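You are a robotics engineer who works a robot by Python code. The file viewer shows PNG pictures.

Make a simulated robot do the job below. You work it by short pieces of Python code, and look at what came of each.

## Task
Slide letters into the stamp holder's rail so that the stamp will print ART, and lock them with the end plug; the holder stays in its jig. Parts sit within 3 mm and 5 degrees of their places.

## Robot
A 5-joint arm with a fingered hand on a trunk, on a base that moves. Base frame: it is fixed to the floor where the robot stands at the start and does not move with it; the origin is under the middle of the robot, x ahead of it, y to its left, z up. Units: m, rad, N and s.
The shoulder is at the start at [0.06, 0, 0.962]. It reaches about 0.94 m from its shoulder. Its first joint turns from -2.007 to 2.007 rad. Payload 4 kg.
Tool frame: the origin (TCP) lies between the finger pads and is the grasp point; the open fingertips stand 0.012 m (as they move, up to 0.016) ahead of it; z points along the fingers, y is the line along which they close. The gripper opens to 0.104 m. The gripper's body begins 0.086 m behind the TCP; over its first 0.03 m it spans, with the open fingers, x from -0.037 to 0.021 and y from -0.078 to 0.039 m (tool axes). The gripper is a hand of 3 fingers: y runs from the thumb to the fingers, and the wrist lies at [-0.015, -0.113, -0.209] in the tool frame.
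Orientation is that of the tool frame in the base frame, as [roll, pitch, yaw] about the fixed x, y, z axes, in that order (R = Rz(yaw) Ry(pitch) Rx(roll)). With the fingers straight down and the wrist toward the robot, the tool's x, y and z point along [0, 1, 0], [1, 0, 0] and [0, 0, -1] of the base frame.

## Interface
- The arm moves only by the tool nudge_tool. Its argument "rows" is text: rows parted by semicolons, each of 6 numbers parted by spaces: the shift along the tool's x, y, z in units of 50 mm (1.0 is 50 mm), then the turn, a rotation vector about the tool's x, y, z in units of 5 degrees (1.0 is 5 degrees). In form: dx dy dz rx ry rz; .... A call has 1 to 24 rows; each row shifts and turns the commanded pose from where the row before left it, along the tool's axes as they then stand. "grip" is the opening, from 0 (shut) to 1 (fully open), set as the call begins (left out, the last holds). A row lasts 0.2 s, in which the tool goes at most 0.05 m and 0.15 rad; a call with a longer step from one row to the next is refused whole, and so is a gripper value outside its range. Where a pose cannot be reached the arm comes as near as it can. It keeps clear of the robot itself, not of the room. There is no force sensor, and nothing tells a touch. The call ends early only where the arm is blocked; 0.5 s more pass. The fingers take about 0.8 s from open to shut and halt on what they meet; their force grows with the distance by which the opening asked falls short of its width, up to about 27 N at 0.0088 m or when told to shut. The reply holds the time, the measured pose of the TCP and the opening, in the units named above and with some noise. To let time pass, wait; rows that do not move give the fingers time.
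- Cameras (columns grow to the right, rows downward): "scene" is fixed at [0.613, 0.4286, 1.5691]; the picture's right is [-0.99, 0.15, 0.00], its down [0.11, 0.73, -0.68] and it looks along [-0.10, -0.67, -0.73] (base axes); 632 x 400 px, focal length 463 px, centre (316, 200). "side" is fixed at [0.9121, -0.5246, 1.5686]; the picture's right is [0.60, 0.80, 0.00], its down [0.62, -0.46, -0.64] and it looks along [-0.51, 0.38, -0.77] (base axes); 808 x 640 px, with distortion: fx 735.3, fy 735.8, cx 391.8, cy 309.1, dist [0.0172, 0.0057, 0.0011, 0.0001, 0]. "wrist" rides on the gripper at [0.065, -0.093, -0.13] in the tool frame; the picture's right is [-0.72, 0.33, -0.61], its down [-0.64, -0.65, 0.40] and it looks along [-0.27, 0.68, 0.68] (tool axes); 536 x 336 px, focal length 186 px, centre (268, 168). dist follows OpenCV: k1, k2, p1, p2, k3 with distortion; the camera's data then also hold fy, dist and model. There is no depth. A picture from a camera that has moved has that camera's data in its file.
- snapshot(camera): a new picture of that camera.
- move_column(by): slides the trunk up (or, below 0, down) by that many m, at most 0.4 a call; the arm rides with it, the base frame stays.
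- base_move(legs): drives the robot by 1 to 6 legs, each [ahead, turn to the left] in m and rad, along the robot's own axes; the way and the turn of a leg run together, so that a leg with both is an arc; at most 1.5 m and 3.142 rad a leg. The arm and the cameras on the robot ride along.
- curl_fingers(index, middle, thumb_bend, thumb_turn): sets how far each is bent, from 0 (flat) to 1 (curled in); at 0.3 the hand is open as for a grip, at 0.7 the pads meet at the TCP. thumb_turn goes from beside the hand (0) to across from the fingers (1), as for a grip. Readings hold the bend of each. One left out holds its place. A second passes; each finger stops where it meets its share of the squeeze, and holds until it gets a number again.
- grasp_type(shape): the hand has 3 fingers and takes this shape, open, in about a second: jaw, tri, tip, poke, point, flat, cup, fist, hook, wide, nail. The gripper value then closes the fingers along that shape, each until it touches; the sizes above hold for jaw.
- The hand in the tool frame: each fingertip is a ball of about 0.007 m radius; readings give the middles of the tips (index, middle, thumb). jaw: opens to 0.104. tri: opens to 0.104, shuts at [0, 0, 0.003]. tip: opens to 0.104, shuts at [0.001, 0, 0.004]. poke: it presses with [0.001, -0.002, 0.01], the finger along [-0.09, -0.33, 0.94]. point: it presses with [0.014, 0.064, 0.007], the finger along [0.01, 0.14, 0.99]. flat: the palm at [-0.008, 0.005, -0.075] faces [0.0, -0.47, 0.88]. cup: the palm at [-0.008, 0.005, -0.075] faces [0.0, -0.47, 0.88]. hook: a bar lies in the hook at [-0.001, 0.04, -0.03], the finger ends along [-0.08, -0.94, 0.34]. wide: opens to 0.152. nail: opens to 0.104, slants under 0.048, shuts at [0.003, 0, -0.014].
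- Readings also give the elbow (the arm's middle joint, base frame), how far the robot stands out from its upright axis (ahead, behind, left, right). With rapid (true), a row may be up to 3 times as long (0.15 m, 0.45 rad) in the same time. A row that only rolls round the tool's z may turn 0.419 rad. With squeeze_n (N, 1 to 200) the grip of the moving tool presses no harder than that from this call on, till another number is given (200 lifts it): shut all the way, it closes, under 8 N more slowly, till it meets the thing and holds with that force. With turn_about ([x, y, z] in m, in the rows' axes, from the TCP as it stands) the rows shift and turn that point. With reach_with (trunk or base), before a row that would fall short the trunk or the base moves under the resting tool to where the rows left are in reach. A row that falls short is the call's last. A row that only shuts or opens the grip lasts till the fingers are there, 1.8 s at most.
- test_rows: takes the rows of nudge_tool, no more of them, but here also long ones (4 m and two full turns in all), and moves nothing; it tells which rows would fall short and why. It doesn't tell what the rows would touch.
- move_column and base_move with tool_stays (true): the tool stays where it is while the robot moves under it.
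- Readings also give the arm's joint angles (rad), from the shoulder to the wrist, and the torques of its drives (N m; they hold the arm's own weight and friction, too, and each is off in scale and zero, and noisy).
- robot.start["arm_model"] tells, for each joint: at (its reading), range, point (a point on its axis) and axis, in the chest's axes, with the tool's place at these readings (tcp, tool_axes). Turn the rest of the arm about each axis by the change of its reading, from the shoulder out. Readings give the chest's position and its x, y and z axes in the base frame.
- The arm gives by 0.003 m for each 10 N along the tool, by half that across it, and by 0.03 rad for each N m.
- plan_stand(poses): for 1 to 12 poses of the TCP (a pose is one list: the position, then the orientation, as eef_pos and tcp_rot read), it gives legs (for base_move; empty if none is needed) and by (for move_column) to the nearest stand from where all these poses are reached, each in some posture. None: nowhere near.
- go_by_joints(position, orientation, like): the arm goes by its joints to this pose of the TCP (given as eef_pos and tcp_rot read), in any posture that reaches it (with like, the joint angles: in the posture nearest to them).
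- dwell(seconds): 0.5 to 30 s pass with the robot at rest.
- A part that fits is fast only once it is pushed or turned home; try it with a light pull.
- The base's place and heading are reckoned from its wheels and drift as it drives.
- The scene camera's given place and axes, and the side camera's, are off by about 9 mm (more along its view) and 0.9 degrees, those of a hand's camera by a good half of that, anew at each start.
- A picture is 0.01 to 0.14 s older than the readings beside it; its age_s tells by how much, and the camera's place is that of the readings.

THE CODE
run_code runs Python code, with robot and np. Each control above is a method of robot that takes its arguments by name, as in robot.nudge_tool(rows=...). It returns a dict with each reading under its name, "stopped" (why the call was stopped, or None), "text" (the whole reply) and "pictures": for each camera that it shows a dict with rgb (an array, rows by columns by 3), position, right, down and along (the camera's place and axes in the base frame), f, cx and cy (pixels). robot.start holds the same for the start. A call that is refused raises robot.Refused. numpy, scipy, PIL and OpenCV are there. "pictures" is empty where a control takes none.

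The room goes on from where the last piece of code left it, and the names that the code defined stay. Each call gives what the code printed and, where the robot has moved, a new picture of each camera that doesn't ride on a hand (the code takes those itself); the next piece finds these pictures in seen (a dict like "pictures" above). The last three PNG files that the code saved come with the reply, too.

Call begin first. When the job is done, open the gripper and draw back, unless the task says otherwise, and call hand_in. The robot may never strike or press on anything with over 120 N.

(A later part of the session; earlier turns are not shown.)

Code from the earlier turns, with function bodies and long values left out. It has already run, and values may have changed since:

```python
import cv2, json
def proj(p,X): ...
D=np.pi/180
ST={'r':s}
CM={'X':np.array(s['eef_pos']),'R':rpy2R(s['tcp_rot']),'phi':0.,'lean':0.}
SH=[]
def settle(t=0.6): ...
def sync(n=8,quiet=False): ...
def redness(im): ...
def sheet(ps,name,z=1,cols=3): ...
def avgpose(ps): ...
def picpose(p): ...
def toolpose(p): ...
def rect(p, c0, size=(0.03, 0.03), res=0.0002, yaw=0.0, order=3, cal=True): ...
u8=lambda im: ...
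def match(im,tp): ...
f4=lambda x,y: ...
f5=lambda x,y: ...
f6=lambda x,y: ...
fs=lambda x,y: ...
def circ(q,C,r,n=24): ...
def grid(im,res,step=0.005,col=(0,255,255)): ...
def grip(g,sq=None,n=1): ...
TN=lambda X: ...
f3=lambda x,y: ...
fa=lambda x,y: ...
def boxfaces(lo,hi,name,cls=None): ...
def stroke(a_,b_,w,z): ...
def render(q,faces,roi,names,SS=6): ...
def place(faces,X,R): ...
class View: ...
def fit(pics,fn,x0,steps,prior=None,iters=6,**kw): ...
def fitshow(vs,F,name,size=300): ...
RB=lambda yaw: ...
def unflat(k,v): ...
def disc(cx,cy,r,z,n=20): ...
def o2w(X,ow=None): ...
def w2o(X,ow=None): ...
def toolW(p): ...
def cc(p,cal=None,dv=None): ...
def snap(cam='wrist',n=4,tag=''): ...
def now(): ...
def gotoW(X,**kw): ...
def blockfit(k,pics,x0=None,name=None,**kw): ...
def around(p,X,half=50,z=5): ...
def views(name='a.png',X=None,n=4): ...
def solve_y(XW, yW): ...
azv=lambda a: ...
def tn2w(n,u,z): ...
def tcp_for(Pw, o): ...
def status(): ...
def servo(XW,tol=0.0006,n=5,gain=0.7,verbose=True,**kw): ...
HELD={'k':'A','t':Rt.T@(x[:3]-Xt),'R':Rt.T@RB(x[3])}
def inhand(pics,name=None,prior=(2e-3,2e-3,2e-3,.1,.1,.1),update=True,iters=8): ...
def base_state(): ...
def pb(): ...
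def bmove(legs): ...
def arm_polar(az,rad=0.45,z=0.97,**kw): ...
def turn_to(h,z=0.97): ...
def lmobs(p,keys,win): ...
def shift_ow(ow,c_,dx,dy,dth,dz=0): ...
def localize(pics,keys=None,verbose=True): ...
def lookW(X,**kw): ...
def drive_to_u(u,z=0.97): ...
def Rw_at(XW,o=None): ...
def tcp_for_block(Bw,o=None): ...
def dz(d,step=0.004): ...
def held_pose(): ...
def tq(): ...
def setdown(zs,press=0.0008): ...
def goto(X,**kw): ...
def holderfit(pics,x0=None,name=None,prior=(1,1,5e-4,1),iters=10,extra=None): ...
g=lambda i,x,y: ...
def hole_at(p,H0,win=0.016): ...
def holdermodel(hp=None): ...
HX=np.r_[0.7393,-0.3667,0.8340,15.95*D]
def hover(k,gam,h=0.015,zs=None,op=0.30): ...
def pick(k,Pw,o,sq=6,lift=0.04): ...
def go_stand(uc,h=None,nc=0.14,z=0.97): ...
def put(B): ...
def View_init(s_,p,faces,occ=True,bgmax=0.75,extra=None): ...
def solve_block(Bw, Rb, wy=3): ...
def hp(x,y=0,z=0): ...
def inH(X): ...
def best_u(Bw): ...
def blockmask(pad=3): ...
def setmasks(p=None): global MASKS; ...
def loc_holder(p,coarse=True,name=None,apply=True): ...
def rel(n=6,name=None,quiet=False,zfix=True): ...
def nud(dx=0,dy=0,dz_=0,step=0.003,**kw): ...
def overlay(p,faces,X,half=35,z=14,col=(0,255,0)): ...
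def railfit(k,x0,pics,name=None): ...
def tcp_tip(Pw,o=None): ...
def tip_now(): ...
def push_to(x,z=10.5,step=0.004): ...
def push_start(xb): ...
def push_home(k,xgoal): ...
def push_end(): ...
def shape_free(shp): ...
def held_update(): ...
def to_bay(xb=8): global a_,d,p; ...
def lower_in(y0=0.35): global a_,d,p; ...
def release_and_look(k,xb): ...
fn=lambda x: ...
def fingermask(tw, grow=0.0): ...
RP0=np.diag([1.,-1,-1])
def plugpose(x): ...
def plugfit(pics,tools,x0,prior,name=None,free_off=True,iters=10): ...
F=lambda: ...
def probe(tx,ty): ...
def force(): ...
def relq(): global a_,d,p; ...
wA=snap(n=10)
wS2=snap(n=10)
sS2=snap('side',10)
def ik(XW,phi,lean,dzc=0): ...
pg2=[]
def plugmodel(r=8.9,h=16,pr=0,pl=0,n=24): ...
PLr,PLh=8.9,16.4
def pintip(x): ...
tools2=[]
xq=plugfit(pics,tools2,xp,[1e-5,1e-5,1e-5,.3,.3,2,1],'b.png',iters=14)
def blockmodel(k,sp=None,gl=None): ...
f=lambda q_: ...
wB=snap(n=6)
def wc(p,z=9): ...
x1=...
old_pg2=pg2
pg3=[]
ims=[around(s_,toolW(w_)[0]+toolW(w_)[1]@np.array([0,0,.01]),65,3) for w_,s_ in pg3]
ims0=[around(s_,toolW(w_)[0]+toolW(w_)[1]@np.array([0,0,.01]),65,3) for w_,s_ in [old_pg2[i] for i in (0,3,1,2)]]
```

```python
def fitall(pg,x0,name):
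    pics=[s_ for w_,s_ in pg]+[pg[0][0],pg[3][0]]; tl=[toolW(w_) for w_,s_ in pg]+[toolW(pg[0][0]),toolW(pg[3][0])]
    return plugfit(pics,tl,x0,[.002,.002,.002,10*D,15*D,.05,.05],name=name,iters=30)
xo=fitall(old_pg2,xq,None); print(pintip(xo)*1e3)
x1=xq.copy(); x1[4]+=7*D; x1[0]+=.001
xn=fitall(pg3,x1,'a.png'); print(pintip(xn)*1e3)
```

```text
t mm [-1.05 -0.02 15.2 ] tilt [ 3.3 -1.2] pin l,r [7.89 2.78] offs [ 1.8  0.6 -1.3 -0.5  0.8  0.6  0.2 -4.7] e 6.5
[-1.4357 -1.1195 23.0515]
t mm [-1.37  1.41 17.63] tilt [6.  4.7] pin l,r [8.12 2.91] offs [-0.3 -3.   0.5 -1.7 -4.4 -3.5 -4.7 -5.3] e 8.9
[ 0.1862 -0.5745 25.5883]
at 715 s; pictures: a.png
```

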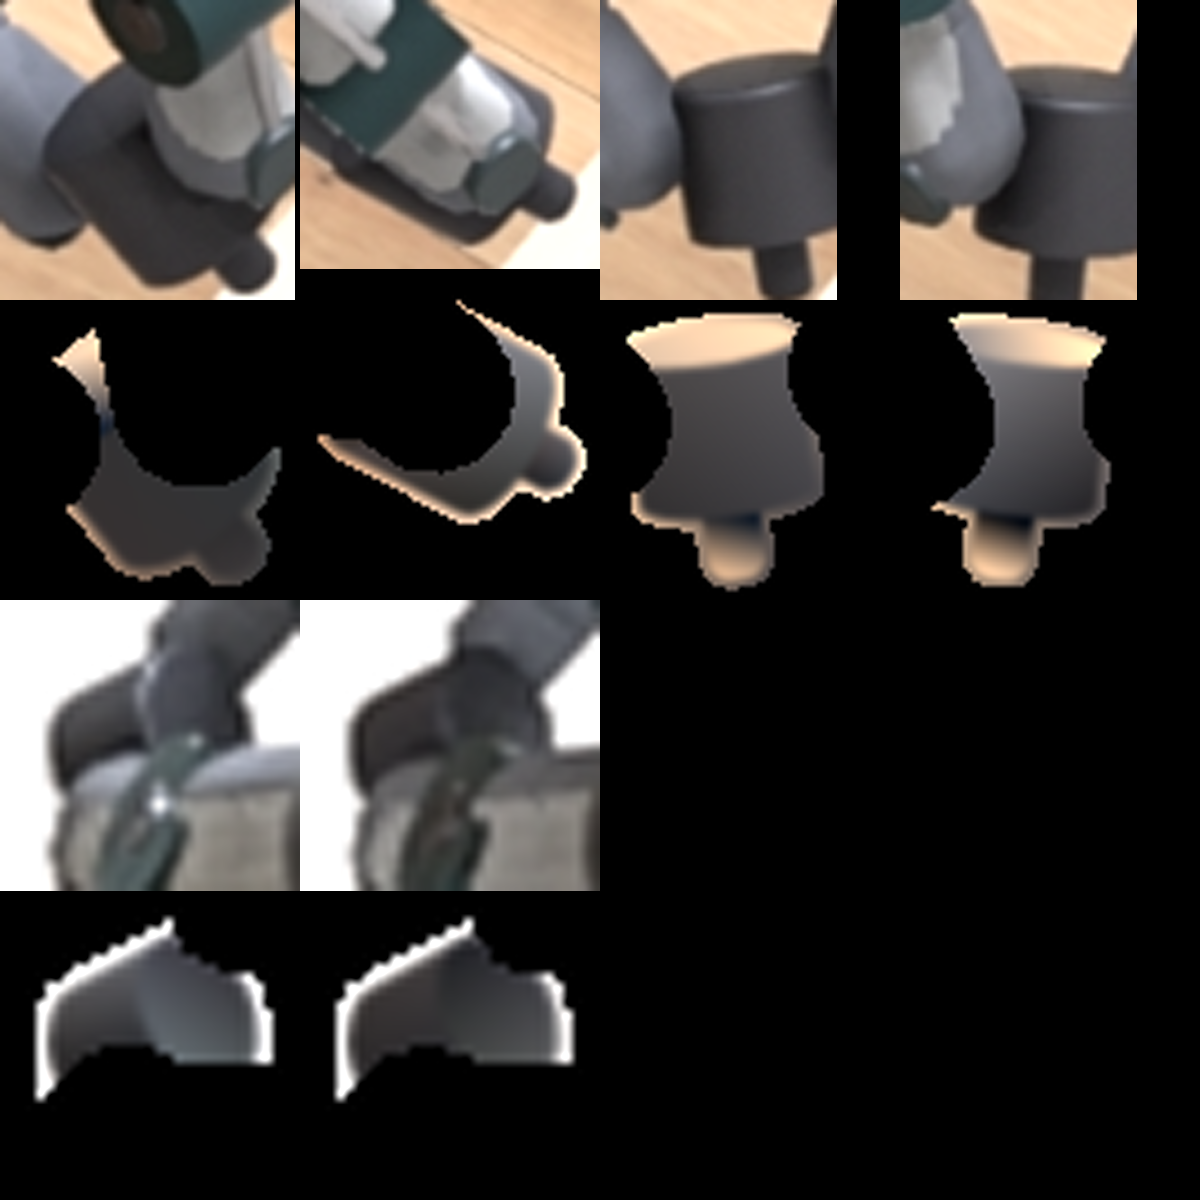

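```python
def coarse_tools(pg,x):
    tl=[]
    for w_,s_ in pg:
        X,R=toolW(w_); t_,R_=plugpose(x); t_=t_+(RP0-R_)@np.array([0,0,.011])
        F=place(plugmodel(PLr,PLh-0.4,x[6],x[5]),X+R@t_,R@R_); q=cc(s_)
        m=np.zeros(s_['rgb'].shape[:2],np.uint8)
        for v_,c_ in F: cv2.fillConvexPoly(m,cv2.convexHull(np.round(proj(q,v_)*16).astype(np.int32)),1,cv2.LINE_8,4)
        im=s_['img']; dark=((im.mean(2)<75)&(np.abs(im[...,0]-im[...,1])<7)).astype(np.float32); bright=(im[...,0]-im[...,2]>15).astype(np.float32)+(im.mean(2)>140)
        ring=cv2.dilate(m,np.ones((7,7)))-m
        best=[]
        for dy in range(-25,26):
            for dx in range(-25,26):
                ys,xs=np.nonzero(m) if not best else (ys,xs); yr,xr_=np.nonzero(ring) if not best else (yr,xr_)
                best.append(((dark[ys+dy,xs+dx].sum()-4*bright[ys+dy,xs+dx].sum()+np.clip(bright[yr+dy,xr_+dx],0,1).sum()),dx,dy))
        sc_,dx,dy=max(best); dist=(X-q['position'])@q['along']
        tl.append((X+(dx*q['right']+dy*q['down'])*dist/735,R)); print(dx,dy,end=' | ')
    print(); return tl
def fitall(pg,x0,name):
    pics=[s_ for w_,s_ in pg]+[pg[0][0],pg[3][0]]; tl=coarse_tools(pg,x0)+[toolW(pg[0][0]),toolW(pg[3][0])]
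    return plugfit(pics,tl,x0,[.002,.001,.002,10*D,15*D,.05,.05],name=name,iters=30)
xo=fitall(old_pg2,xq,'b.png'); print(pintip(xo)*1e3)
x1=xq.copy(); x1[4]+=7*D; x1[0]+=.0005
xn=fitall(pg3,x1,'a.png'); print(pintip(xn)*1e3)
```

```text
7 1 | 8 1 | 4 2 | 7 0 | 
t mm [-1.08  0.03 15.45] tilt [ 3.3 -2.2] pin l,r [7.77 2.79] offs [-1.4 -0.  -1.6 -0.  -1.2 -0.5 -0.4 -0.1] e 5.1
[-1.8157 -1.0424 23.1807]
9 2 | 6 1 | 7 4 | 7 2 | 
t mm [-0.25 -0.58 14.89] tilt [3.7 3.6] pin l,r [7.76 2.77] offs [-0.5  0.5  0.1  0.4 -0.7 -0.  -0.7  0.5] e 4.6
[ 0.9369 -1.7905 22.5739]
at 715 s; pictures: b.png, a.png
```

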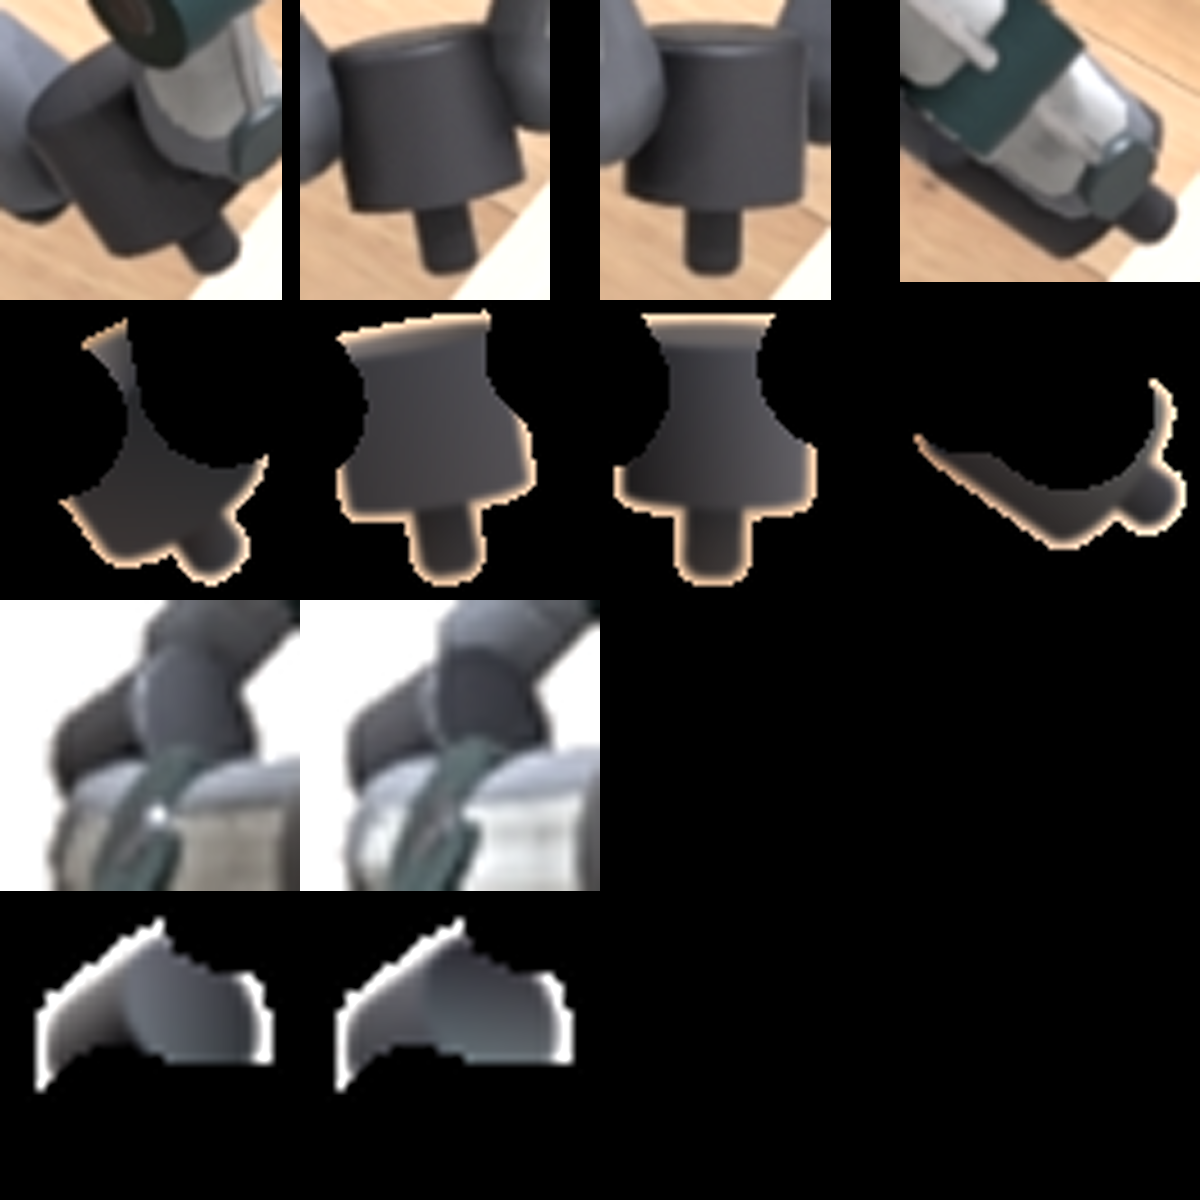

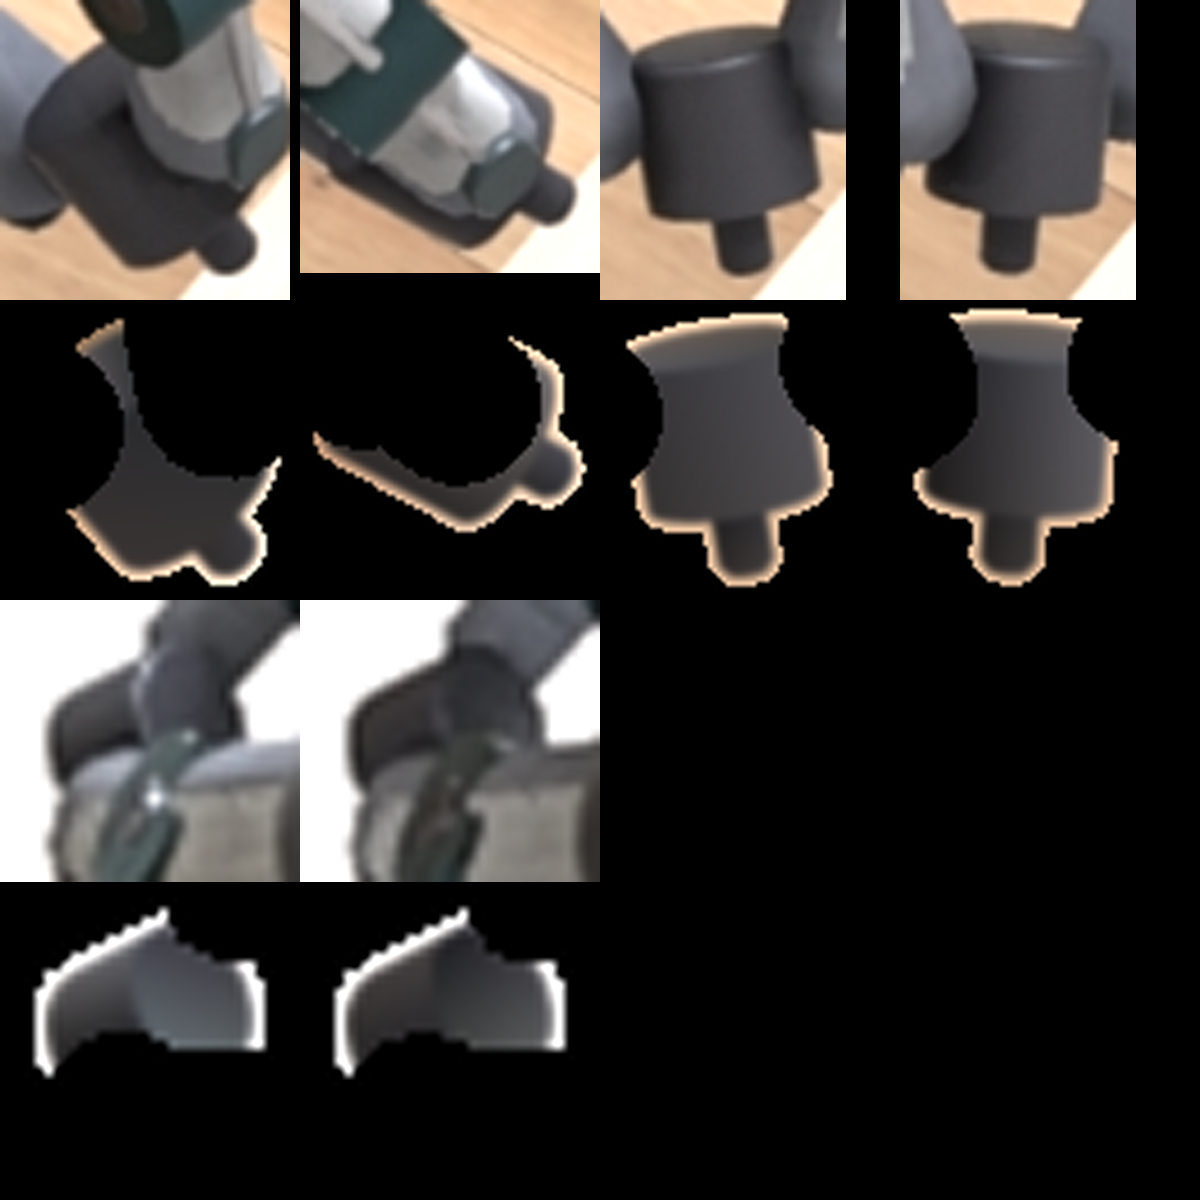

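```python
xq_old=xq.copy()
xq=np.array([-0.1e-3,-0.8e-3,14.7e-3,3.7*D,3.6*D,7.8,2.78])
HELD['t']=pintip(xq); HELD['R']=plugpose(xq)[1]; print(HELD['t']*1e3)
gotoW(tn2w(0.612,-0.57,1.28),phi=0,lean=3*D,quiet=True,astep=0.08)
ST['r']=robot.move_column(by=-0.25); print(ST['r']['stopped'],ST['r']['chest position']); sync()
from scipy.optimize import least_squares
so=least_squares(lambda v:(Rw_at(hp(0,0,25),{'phi':v[0],'lean':v[1]})@HELD['R'])[:2,2],[0,0]); o={'phi':so.x[0],'lean':so.x[1]}; print(so.x/D)
Rw=Rw_at(hp(0,0,25),o); print('closing az',(np.arctan2(Rw[1,1],Rw[0,1])-HX[3])/D)
gotoW(tcp_for_block(hp(12,0,45),o),quiet=True,**o); settle(1.0)
p=snap(n=6); loc_holder(p,coarse=False); status()
servo(tcp_for_block(hp(12,0,16),o),**o); d,a_,p=rel()
views('a.png')
```

```text
[ 1.0796 -2.0124 22.4237]
None [0.316, -0.5989, 0.9644]
sync: dX mm [  -0.86   -0.14 -250.04] dR [ 0.05 -0.02  0.07] res 0.0013
[-5.5068  3.836 ]
closing az 9.079699573869862
holder seen off by [ 0.56 -0.5   0.55] deg 0.27 e 5.3
TCP(W) [ 0.7453 -0.3759  0.9025] tn [ 0.6138 -0.5657] clos az rel 7.5 phi,lean -5.5 3.8 meas-cmd [2.  1.2 1.2] w 0.0114 tips [0.0012, 0.0123, 0.004] [-0.0008, -0.0144, 0.0027] tq [ 0.43 -9.05 -7.83 -0.69  0.03]
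  servo [[-1.9, -1.2, -0.8], [-0.6, -0.1, 0.1]]
in holder frame mm [12.22  0.76 15.48] deg [   0.1    0.1 -172.7] | holder fit off [-0.3   0.09  0.35] e 4.9 | meas-cmd [-0.4  2.1  0.4] tq [ 0.27 -9.56 -7.35 -0.69  0.02]
at 727 s; pictures: scene, side, a.png
```

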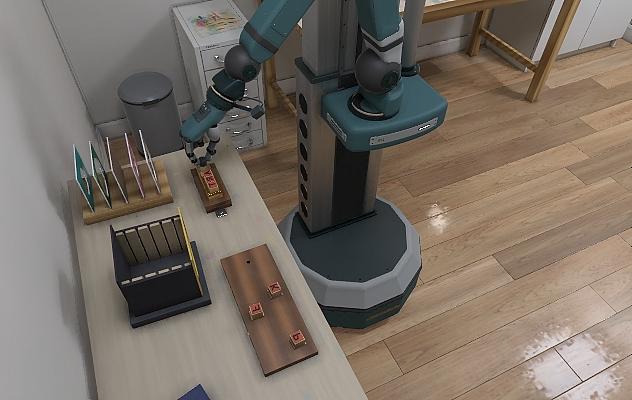

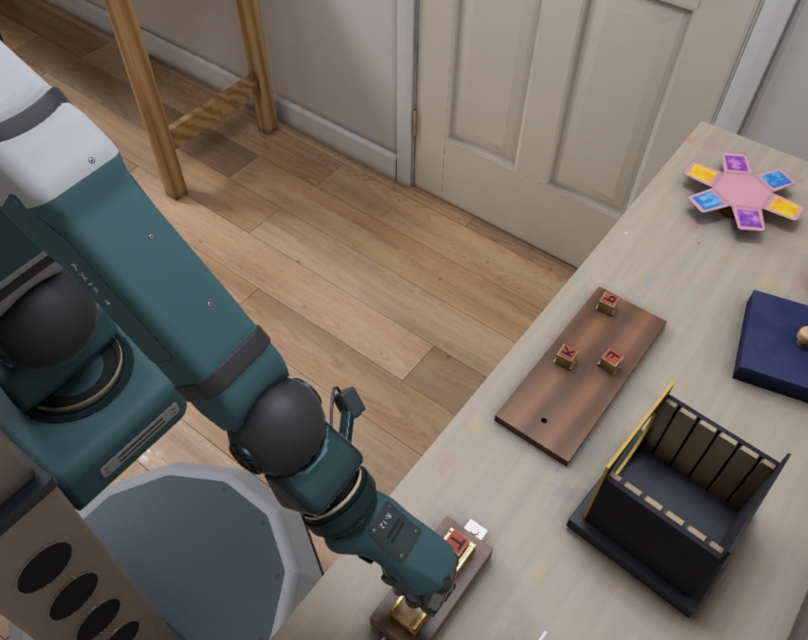

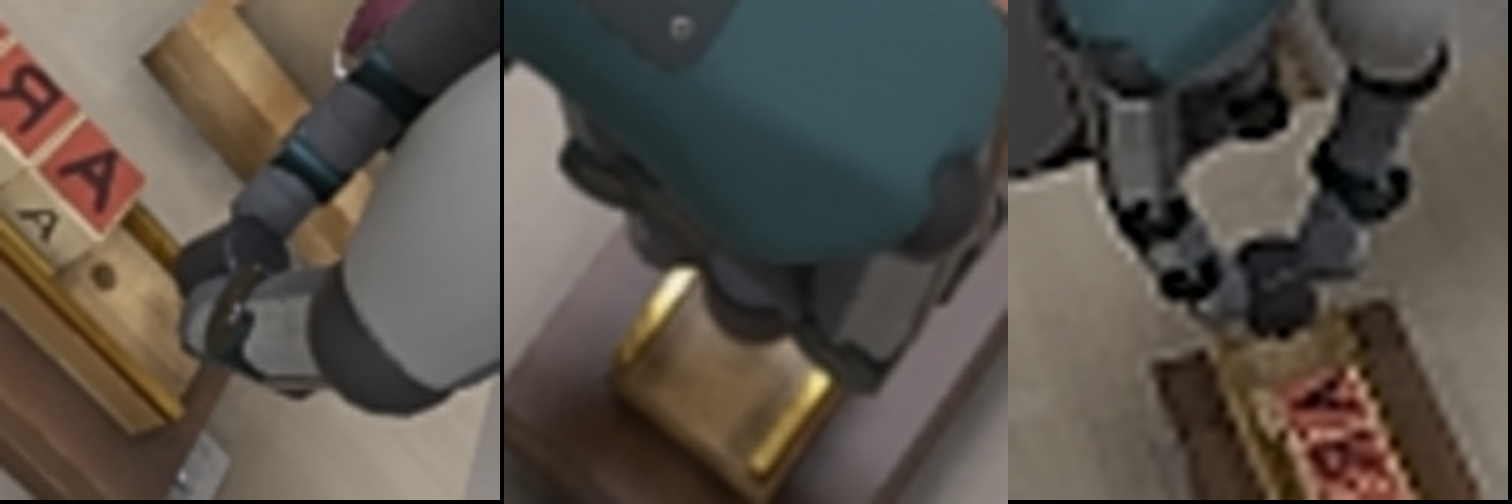

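```python
def tqavg(n=3):
    a=[]
    for i in range(n): settle(0.5); a.append(tq())
    return np.mean(a,0)
nud(0,0,-2); nud(0,0,-2); TQ0=tqavg(); print(TQ0); relq()
LOG=[]
for i in range(16):
    nud(0,0,-2 if d[2]>6 else -1); relq(); F=force(); LOG.append((d.copy(),F))
    if F[2]>3.0 or d[2]<-4: break
views('a.png')
```

```text
[ 0.4033 -9.54   -7.2267 -0.6967  0.0433]
pin [12.64 -0.56 12.22] force on hand [-0.1 -0.1  0.1] w 0.0114 tips z 0.004 0.0027
pin [12.55 -0.6  10.09] force on hand [-0.  -0.2 -0. ] w 0.0114 tips z 0.004 0.0027
pin [13.46 -1.1   8.11] force on hand [ 0.1  0.4 -0.6] w 0.0114 tips z 0.004 0.0027
pin [12.05 -1.42  6.11] force on hand [ 0.   0.2 -0.2] w 0.0114 tips z 0.004 0.0036
pin [11.96 -1.47  3.83] force on hand [-0.2  0.5 -0.7] w 0.0114 tips z 0.004 0.0036
pin [11.56 -2.1   2.53] force on hand [ 0.   0.1 -0.1] w 0.0114 tips z 0.004 0.0036
pin [11.69 -1.91  1.31] force on hand [-0.1  0.1 -0.1] w 0.0114 tips z 0.004 0.0036
pin [11.61 -1.77  0.21] force on hand [0.2 0.1 0.6] w 0.0114 tips z 0.004 0.0036
pin [11.69 -2.01  0.14] force on hand [0.1 0.1 2.6] w 0.0112 tips z 0.004 0.0036
pin [11.73 -1.93  0.01] force on hand [-0.  -0.   2.7] w 0.0112 tips z 0.004 0.0036
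pin [11.58 -1.74 -0.5 ] force on hand [ 0.1 -0.2  4.7] w 0.0114 tips z 0.004 0.0036
at 741 s; pictures: scene, side, a.png
```

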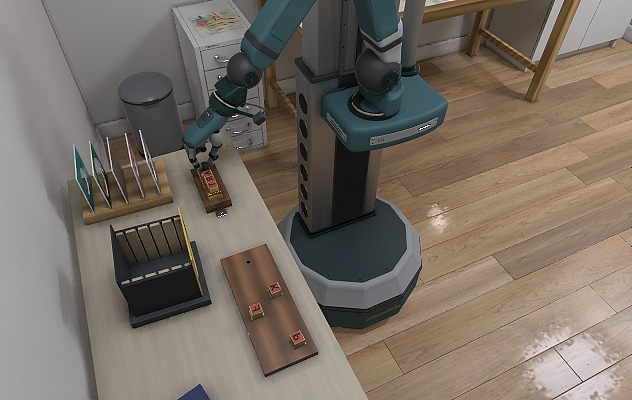

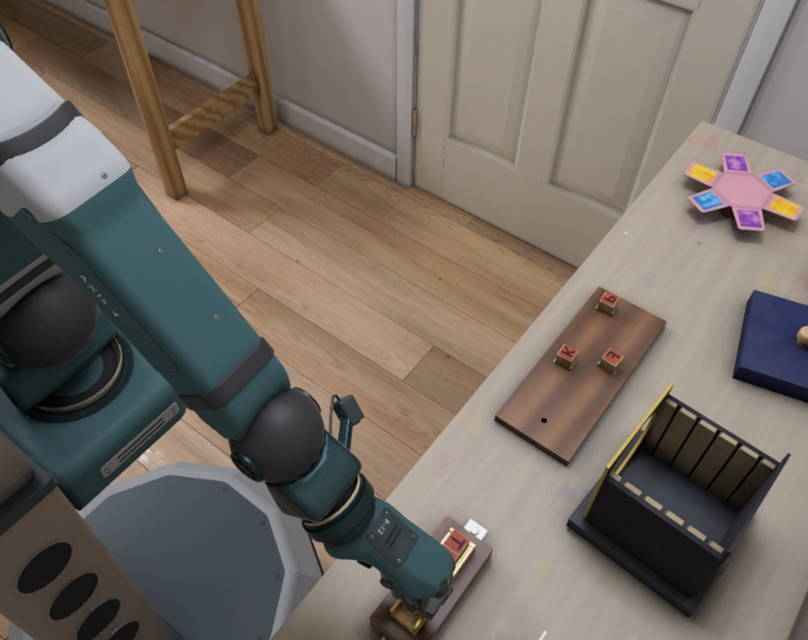

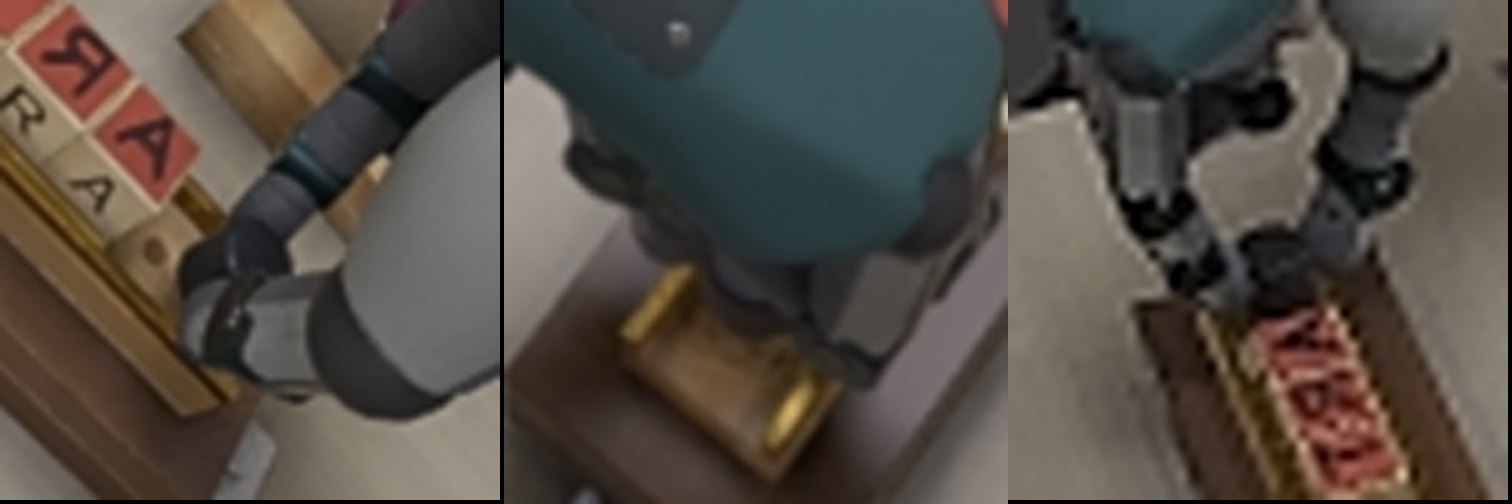

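```python
wF,sF,cF=SH[-3:]
nud(0,0,3); relq(); nud(0,0,4); relq()
nud(-0.4-d[0],-0.2-d[1],0); relq()
nud(0,0,2.5-d[2]); relq()
wG,sG,cG=views('a.png',n=8)
sE=dict(pg3[0][1]); sE['img']=np.mean([s_['img'] for w_,s_ in pg3],0); sE['rgb']=u8(sE['img'])
hc,hr=hole_at(sE,HX); print('hole in side cam',inH(hc),hr)
ims=[]
for s_ in (sE,sF,sG):
    ims.append(u8(rect(s_,hp(5,0,0),(0.06,0.06),0.00012,HX[3])*1.5))
sheet(ims,'b.png')
```

```text
pin [11.91 -1.12 -0.18] force on hand [0.  0.  0.6] w 0.0114 tips z 0.004 0.0033
pin [12.07 -1.68  5.21] force on hand [ 0.1 -0.   0.1] w 0.0114 tips z 0.004 0.0033
pin [-0.22  0.1   4.52] force on hand [ 0.   0.5 -0.6] w 0.0113 tips z 0.004 0.0026
pin [-0.01 -0.    2.72] force on hand [ 0.   0.3 -0.3] w 0.0113 tips z 0.004 0.0026
hole in side cam [-0.4833  0.2209  0.    ] 3.5096853
at 747 s; pictures: scene, side, a.png, b.png
```

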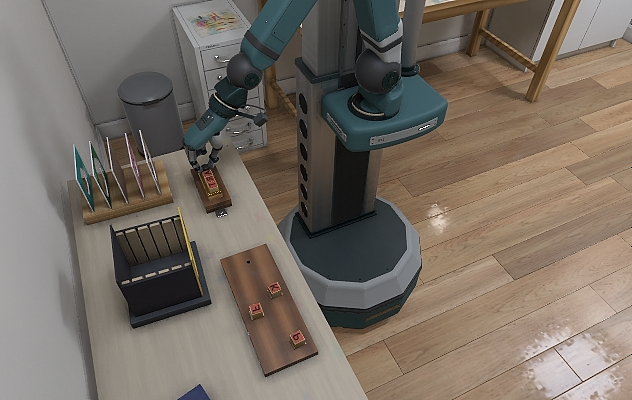

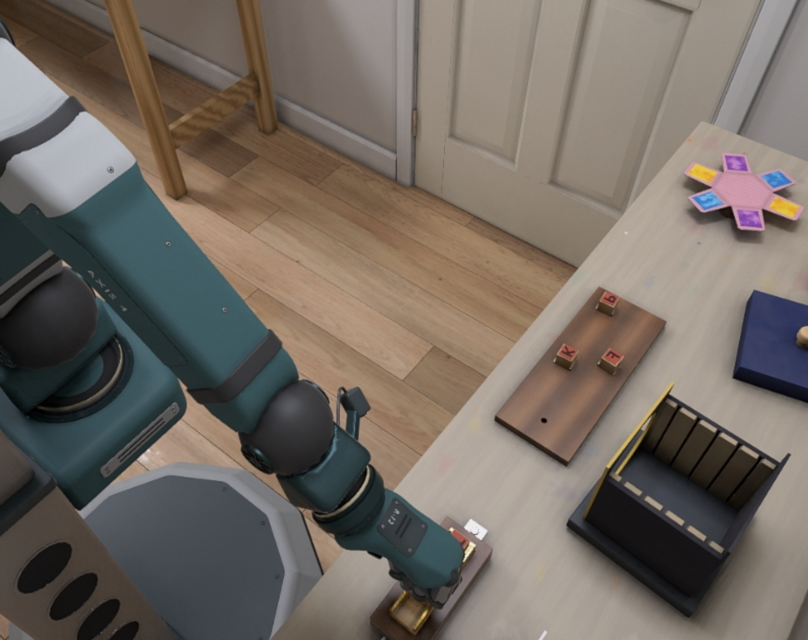

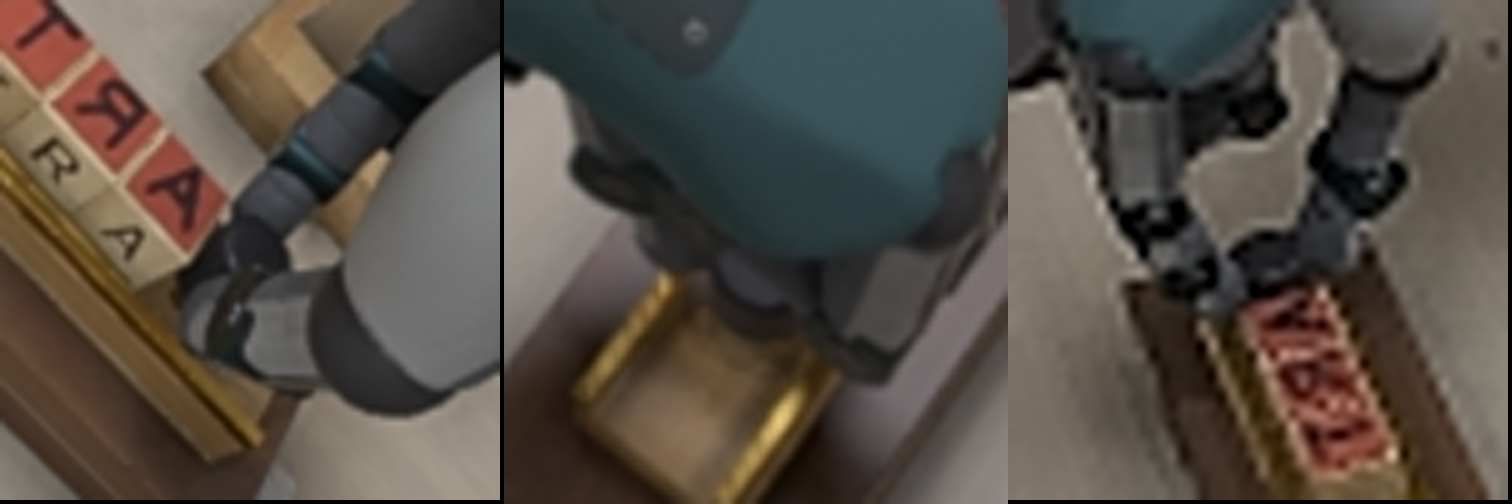

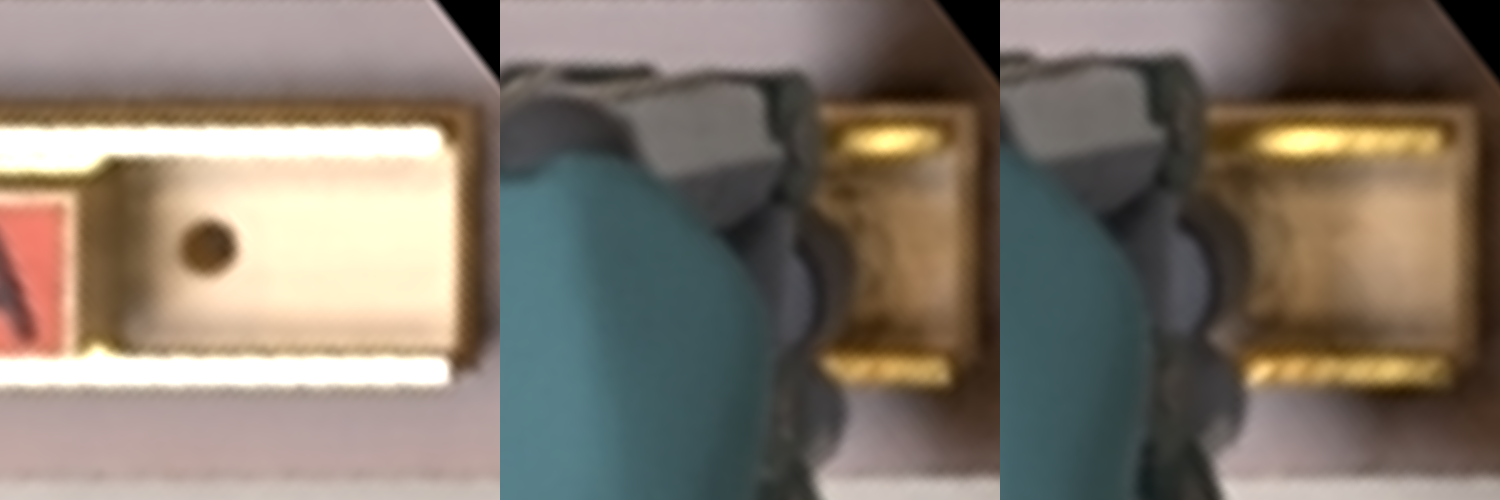

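```python
def rimover(s_,cx,cy,zt,z=14,half=22,gain=2.0):
    q=cc(s_); uv=proj(q,hp(cx+3,cy,12))[0]; u0,v0=int(uv[0])-half,int(uv[1])-half
    im=cv2.resize(u8(s_['img'][v0:v0+2*half,u0:u0+2*half]*gain),None,fx=z,fy=z,interpolation=cv2.INTER_CUBIC)
    for zz,col in ((zt+7.8,(0,255,0)),(zt+7.8+16.2,(255,0,0))):
        P_=np.array([hp(cx+8.9*np.cos(a),cy+8.9*np.sin(a),zz) for a in np.linspace(0,2*np.pi,37)])
        for u_,v_ in (proj(q,P_)-[u0,v0]+.5)*z: cv2.circle(im,(int(u_),int(v_)),2,col,-1)
    return im
off=inH(hc)[:2]-np.array([-0.4,-0.2])
sheet([rimover(sF,11.6+off[0],-1.75+off[1],0),rimover(sG,0+off[0],0+off[1],2.3)],'a.png',cols=2)
```

```text
at 747 s; pictures: a.png
```

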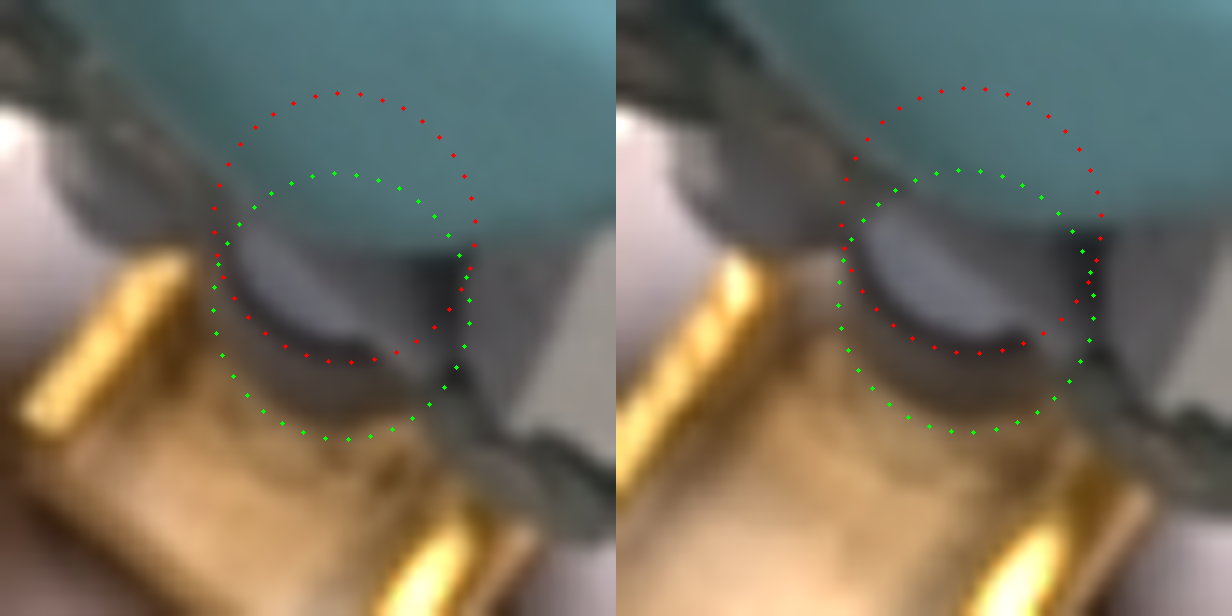

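```python
for i in range(14):
    cx=np.clip(-0.1-d[0],-.6,.6)*0.6 if d[2]>0.8 else 0; cy=np.clip(-0.2-d[1],-.6,.6)*0.6 if d[2]>0.8 else 0
    nud(cx,cy,-1); relq(); F=force()
    if F[2]>5.0 or d[2]<-6 or np.hypot(*F[:2])>3: break
wG,sG,cG=views('a.png',n=8)
sheet([rimover(sG,-0.4+off[0],-0.2+off[1],d[2]-0.4)],'b.png',cols=1)
```

```text
pin [-0.09  0.4   1.25] force on hand [-0.1  0.2 -0.3] w 0.0113 tips z 0.004 0.0026
pin [0.12 0.28 0.51] force on hand [ 0.4 -0.1  0.7] w 0.0121 tips z 0.004 0.0022
pin [-0.06 -0.36 -0.12] force on hand [0.4 0.8 1. ] w 0.0122 tips z 0.004 0.0022
pin [-0.93 -0.96 -0.29] force on hand [1.1 1.  1.9] w 0.0122 tips z 0.004 0.0022
pin [ 0.09 -1.06 -1.13] force on hand [0.  1.4 3. ] w 0.0124 tips z 0.004 0.0022
pin [ 0.01 -1.01 -1.11] force on hand [0.1 1.4 3. ] w 0.0124 tips z 0.004 0.0022
pin [-0.06 -0.41 -2.48] force on hand [0.1 0.5 5.6] w 0.0125 tips z 0.004 0.0022
at 754 s; pictures: scene, side, a.png, b.png
```

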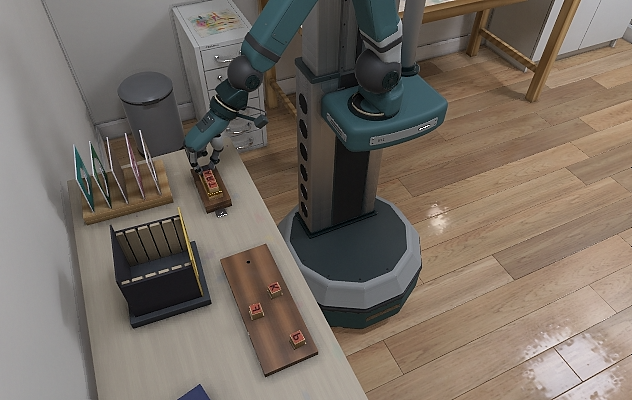

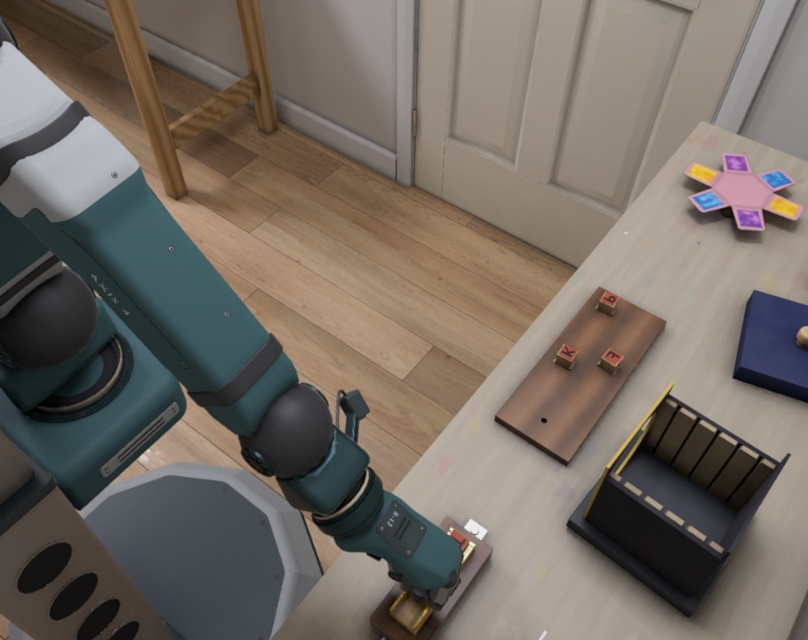

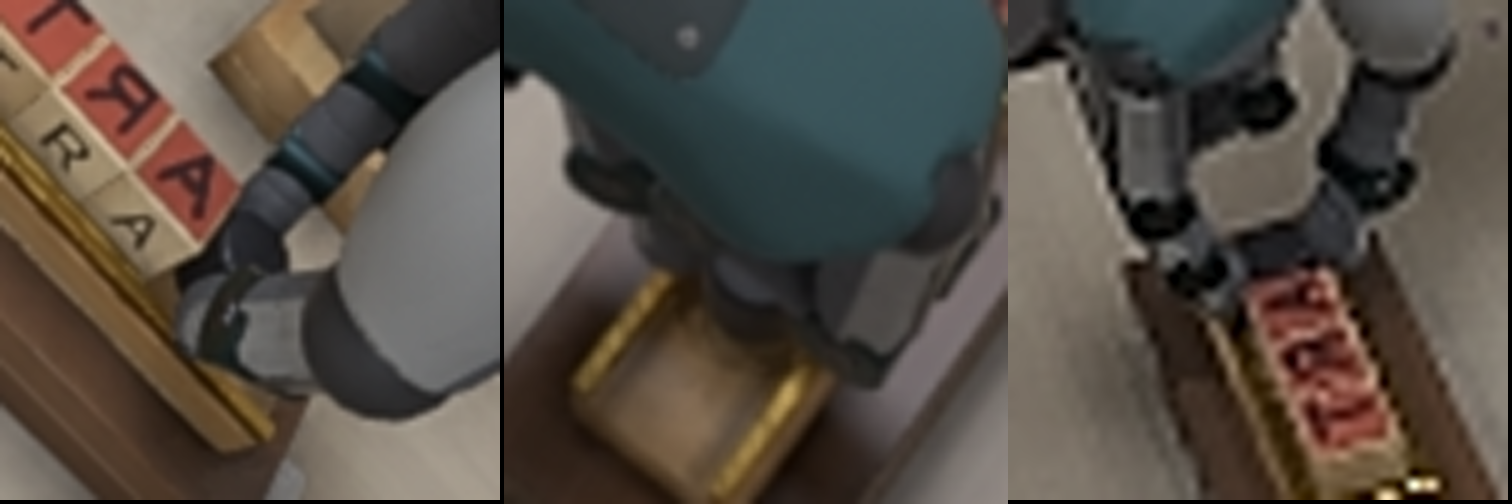

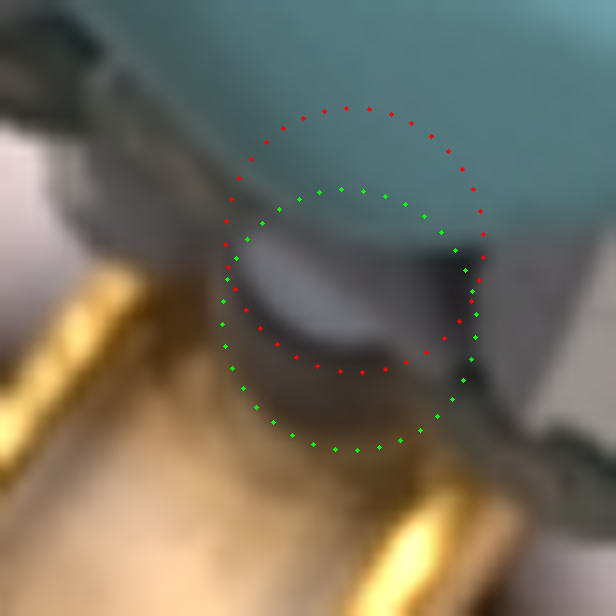

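```python
prev=[p_ for p_ in SH[-16:] if p_['cam']=='wrist']
print([(p_['id'],p_['r']['time'] if 'time' in p_['r'] else None) for p_ in prev])
wH=[p_ for p_ in SH if p_['cam']=='side'][-2]; iH=wH['id']; wH,sH,cH=SH[iH-1:iH+2]
def wc(p,z=9,g=2.6):
    im=cv2.resize(u8(p['img'][178:228,238:298]*g),None,fx=z,fy=z,interpolation=cv2.INTER_CUBIC)
    for x_ in range(0,60*z,5*z): im[:,x_]=im[:,x_]//2+100
    for y_ in range(0,50*z,5*z): im[y_]=im[y_]//2+100
    return im
def scn(c_): 
    return cv2.resize(u8(c_['img'][140:185,178:232]*2.2),None,fx=10,fy=10,interpolation=cv2.INTER_CUBIC)
sheet([wc(wF),wc(wH),wc(wG),scn(cF),scn(cH),scn(cG)],'a.png')
print(ST['r']['fingertips'],ST['r'].keys())
for p_ in (wF,wH,wG): print({k:v for k,v in p_['r'].items() if 'bend' in k or 'curl' in k or 'finger' in k})
```

```text
[(407, None), (408, None), (409, None), (410, None), (413, None), (414, None), (415, None), (416, None), (417, None), (418, None), (419, None), (420, None)]
[[0.0012, 0.0123, 0.004], [-0.0085, -0.002, -0.0583], [0.0001, -0.0145, 0.0022]] dict_keys(['stopped', 'text', 'time_s', 'eef_pos', 'tcp_rot', 'gripper_width', 'shape', 'bend', 'fingertips', 'joint angles', 'joint torques', 'elbow', 'trunk travel left (down, up)', 'robot x, y, heading', 'stands out', 'chest position', 'chest axes', 'pictures'])
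{'bend': [0.65, 1.0, 0.65, 1.0], 'fingertips': [[0.0012, 0.0123, 0.004], [-0.0085, -0.002, -0.0583], [-0.0006, -0.0139, 0.0036]]}
{'bend': [0.65, 1.0, 0.65, 1.0], 'fingertips': [[0.0012, 0.0123, 0.004], [-0.0085, -0.002, -0.0583], [0.0005, -0.0145, 0.0026]]}
{'bend': [0.65, 1.0, 0.64, 1.0], 'fingertips': [[0.0012, 0.0123, 0.004], [-0.0085, -0.002, -0.0583], [0.0001, -0.0145, 0.0022]]}
at 754 s; pictures: a.png
```

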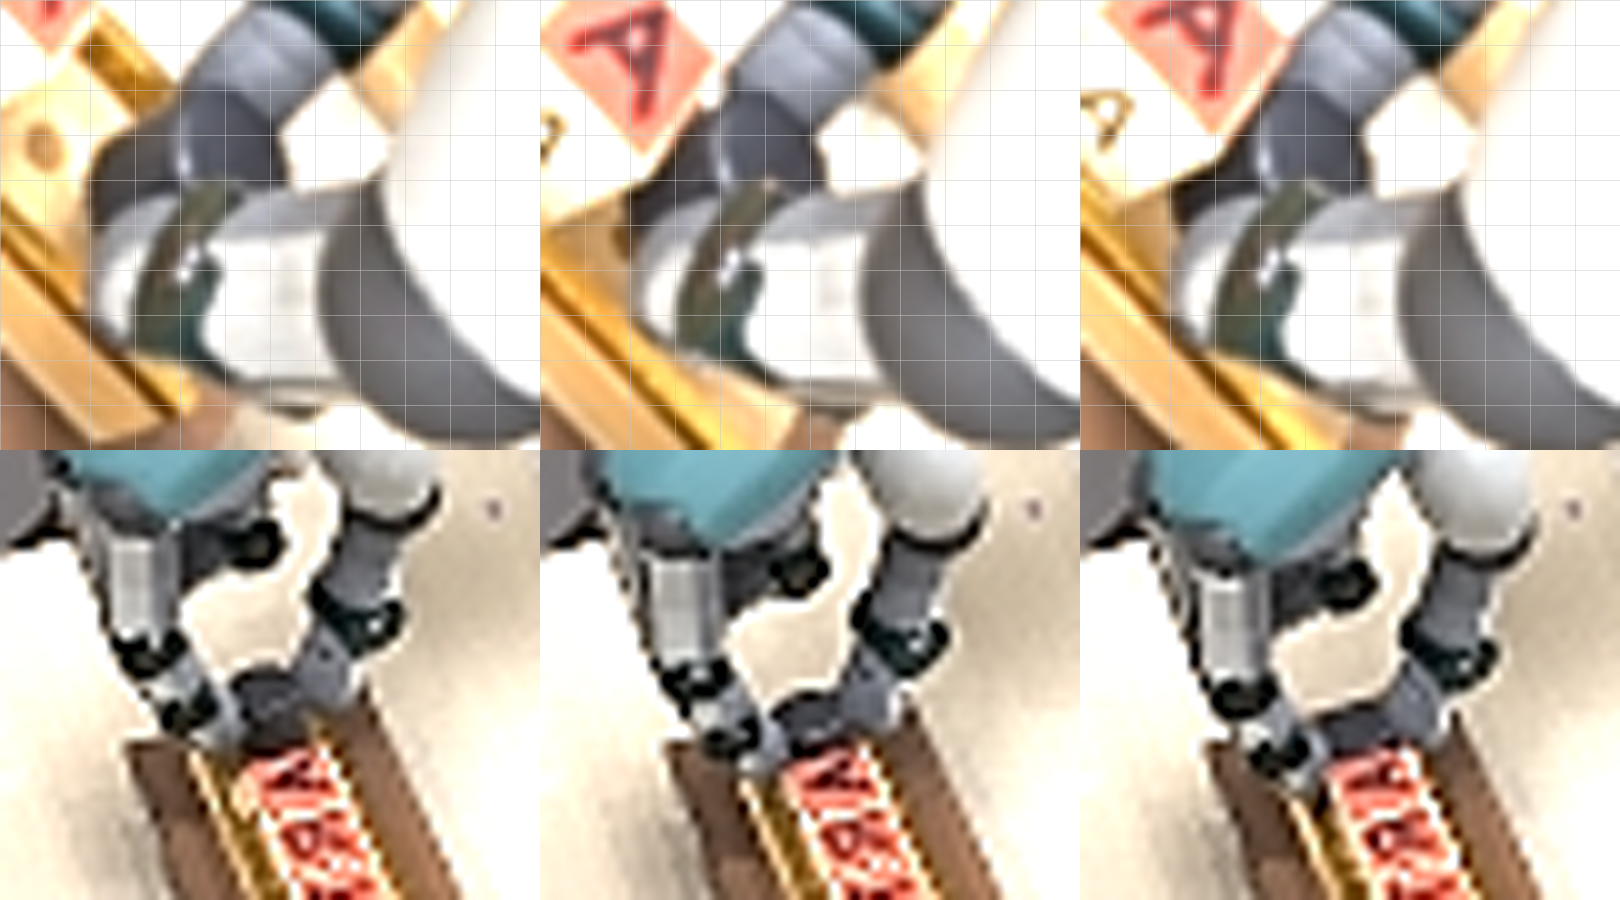

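```python
for i in range(8):
    F=force(); c_=np.clip(F[:2]*0.3,-.5,.5)
    nud(c_[0],c_[1],-1); relq(); F=force()
    if F[2]>13.0 or d[2]<-8.5 or np.hypot(*F[:2])>5: break
wG2,sG2,cG2=views('b.png',n=8)
sheet([wc(wH),wc(wG),wc(wG2),scn(cH),scn(cG),scn(cG2)],'a.png')
sheet([rimover(sG2,-0.4+off[0],-0.2+off[1],d[2]-0.4)],'c.png',cols=1)
```

```text
pin [-0.09 -0.46 -2.56] force on hand [-0.   0.8  5.2] w 0.0125 tips z 0.004 0.0022
pin [-0.05 -0.01 -3.2 ] force on hand [0.1 0.  7.1] w 0.0128 tips z 0.004 0.0022
pin [ 0.11 -0.34 -2.64] force on hand [ 0.1 -0.3  8.9] w 0.0126 tips z 0.004 0.0022
pin [ 0.22  0.22 -3.44] force on hand [-0.7  0.1 11.2] w 0.013 tips z 0.004 0.0022
pin [ 0.37  0.78 -3.87] force on hand [ 0.7 -0.6 13.6] w 0.014 tips z 0.0043 0.0038
at 759 s; pictures: scene, side, b.png, a.png, c.png
```

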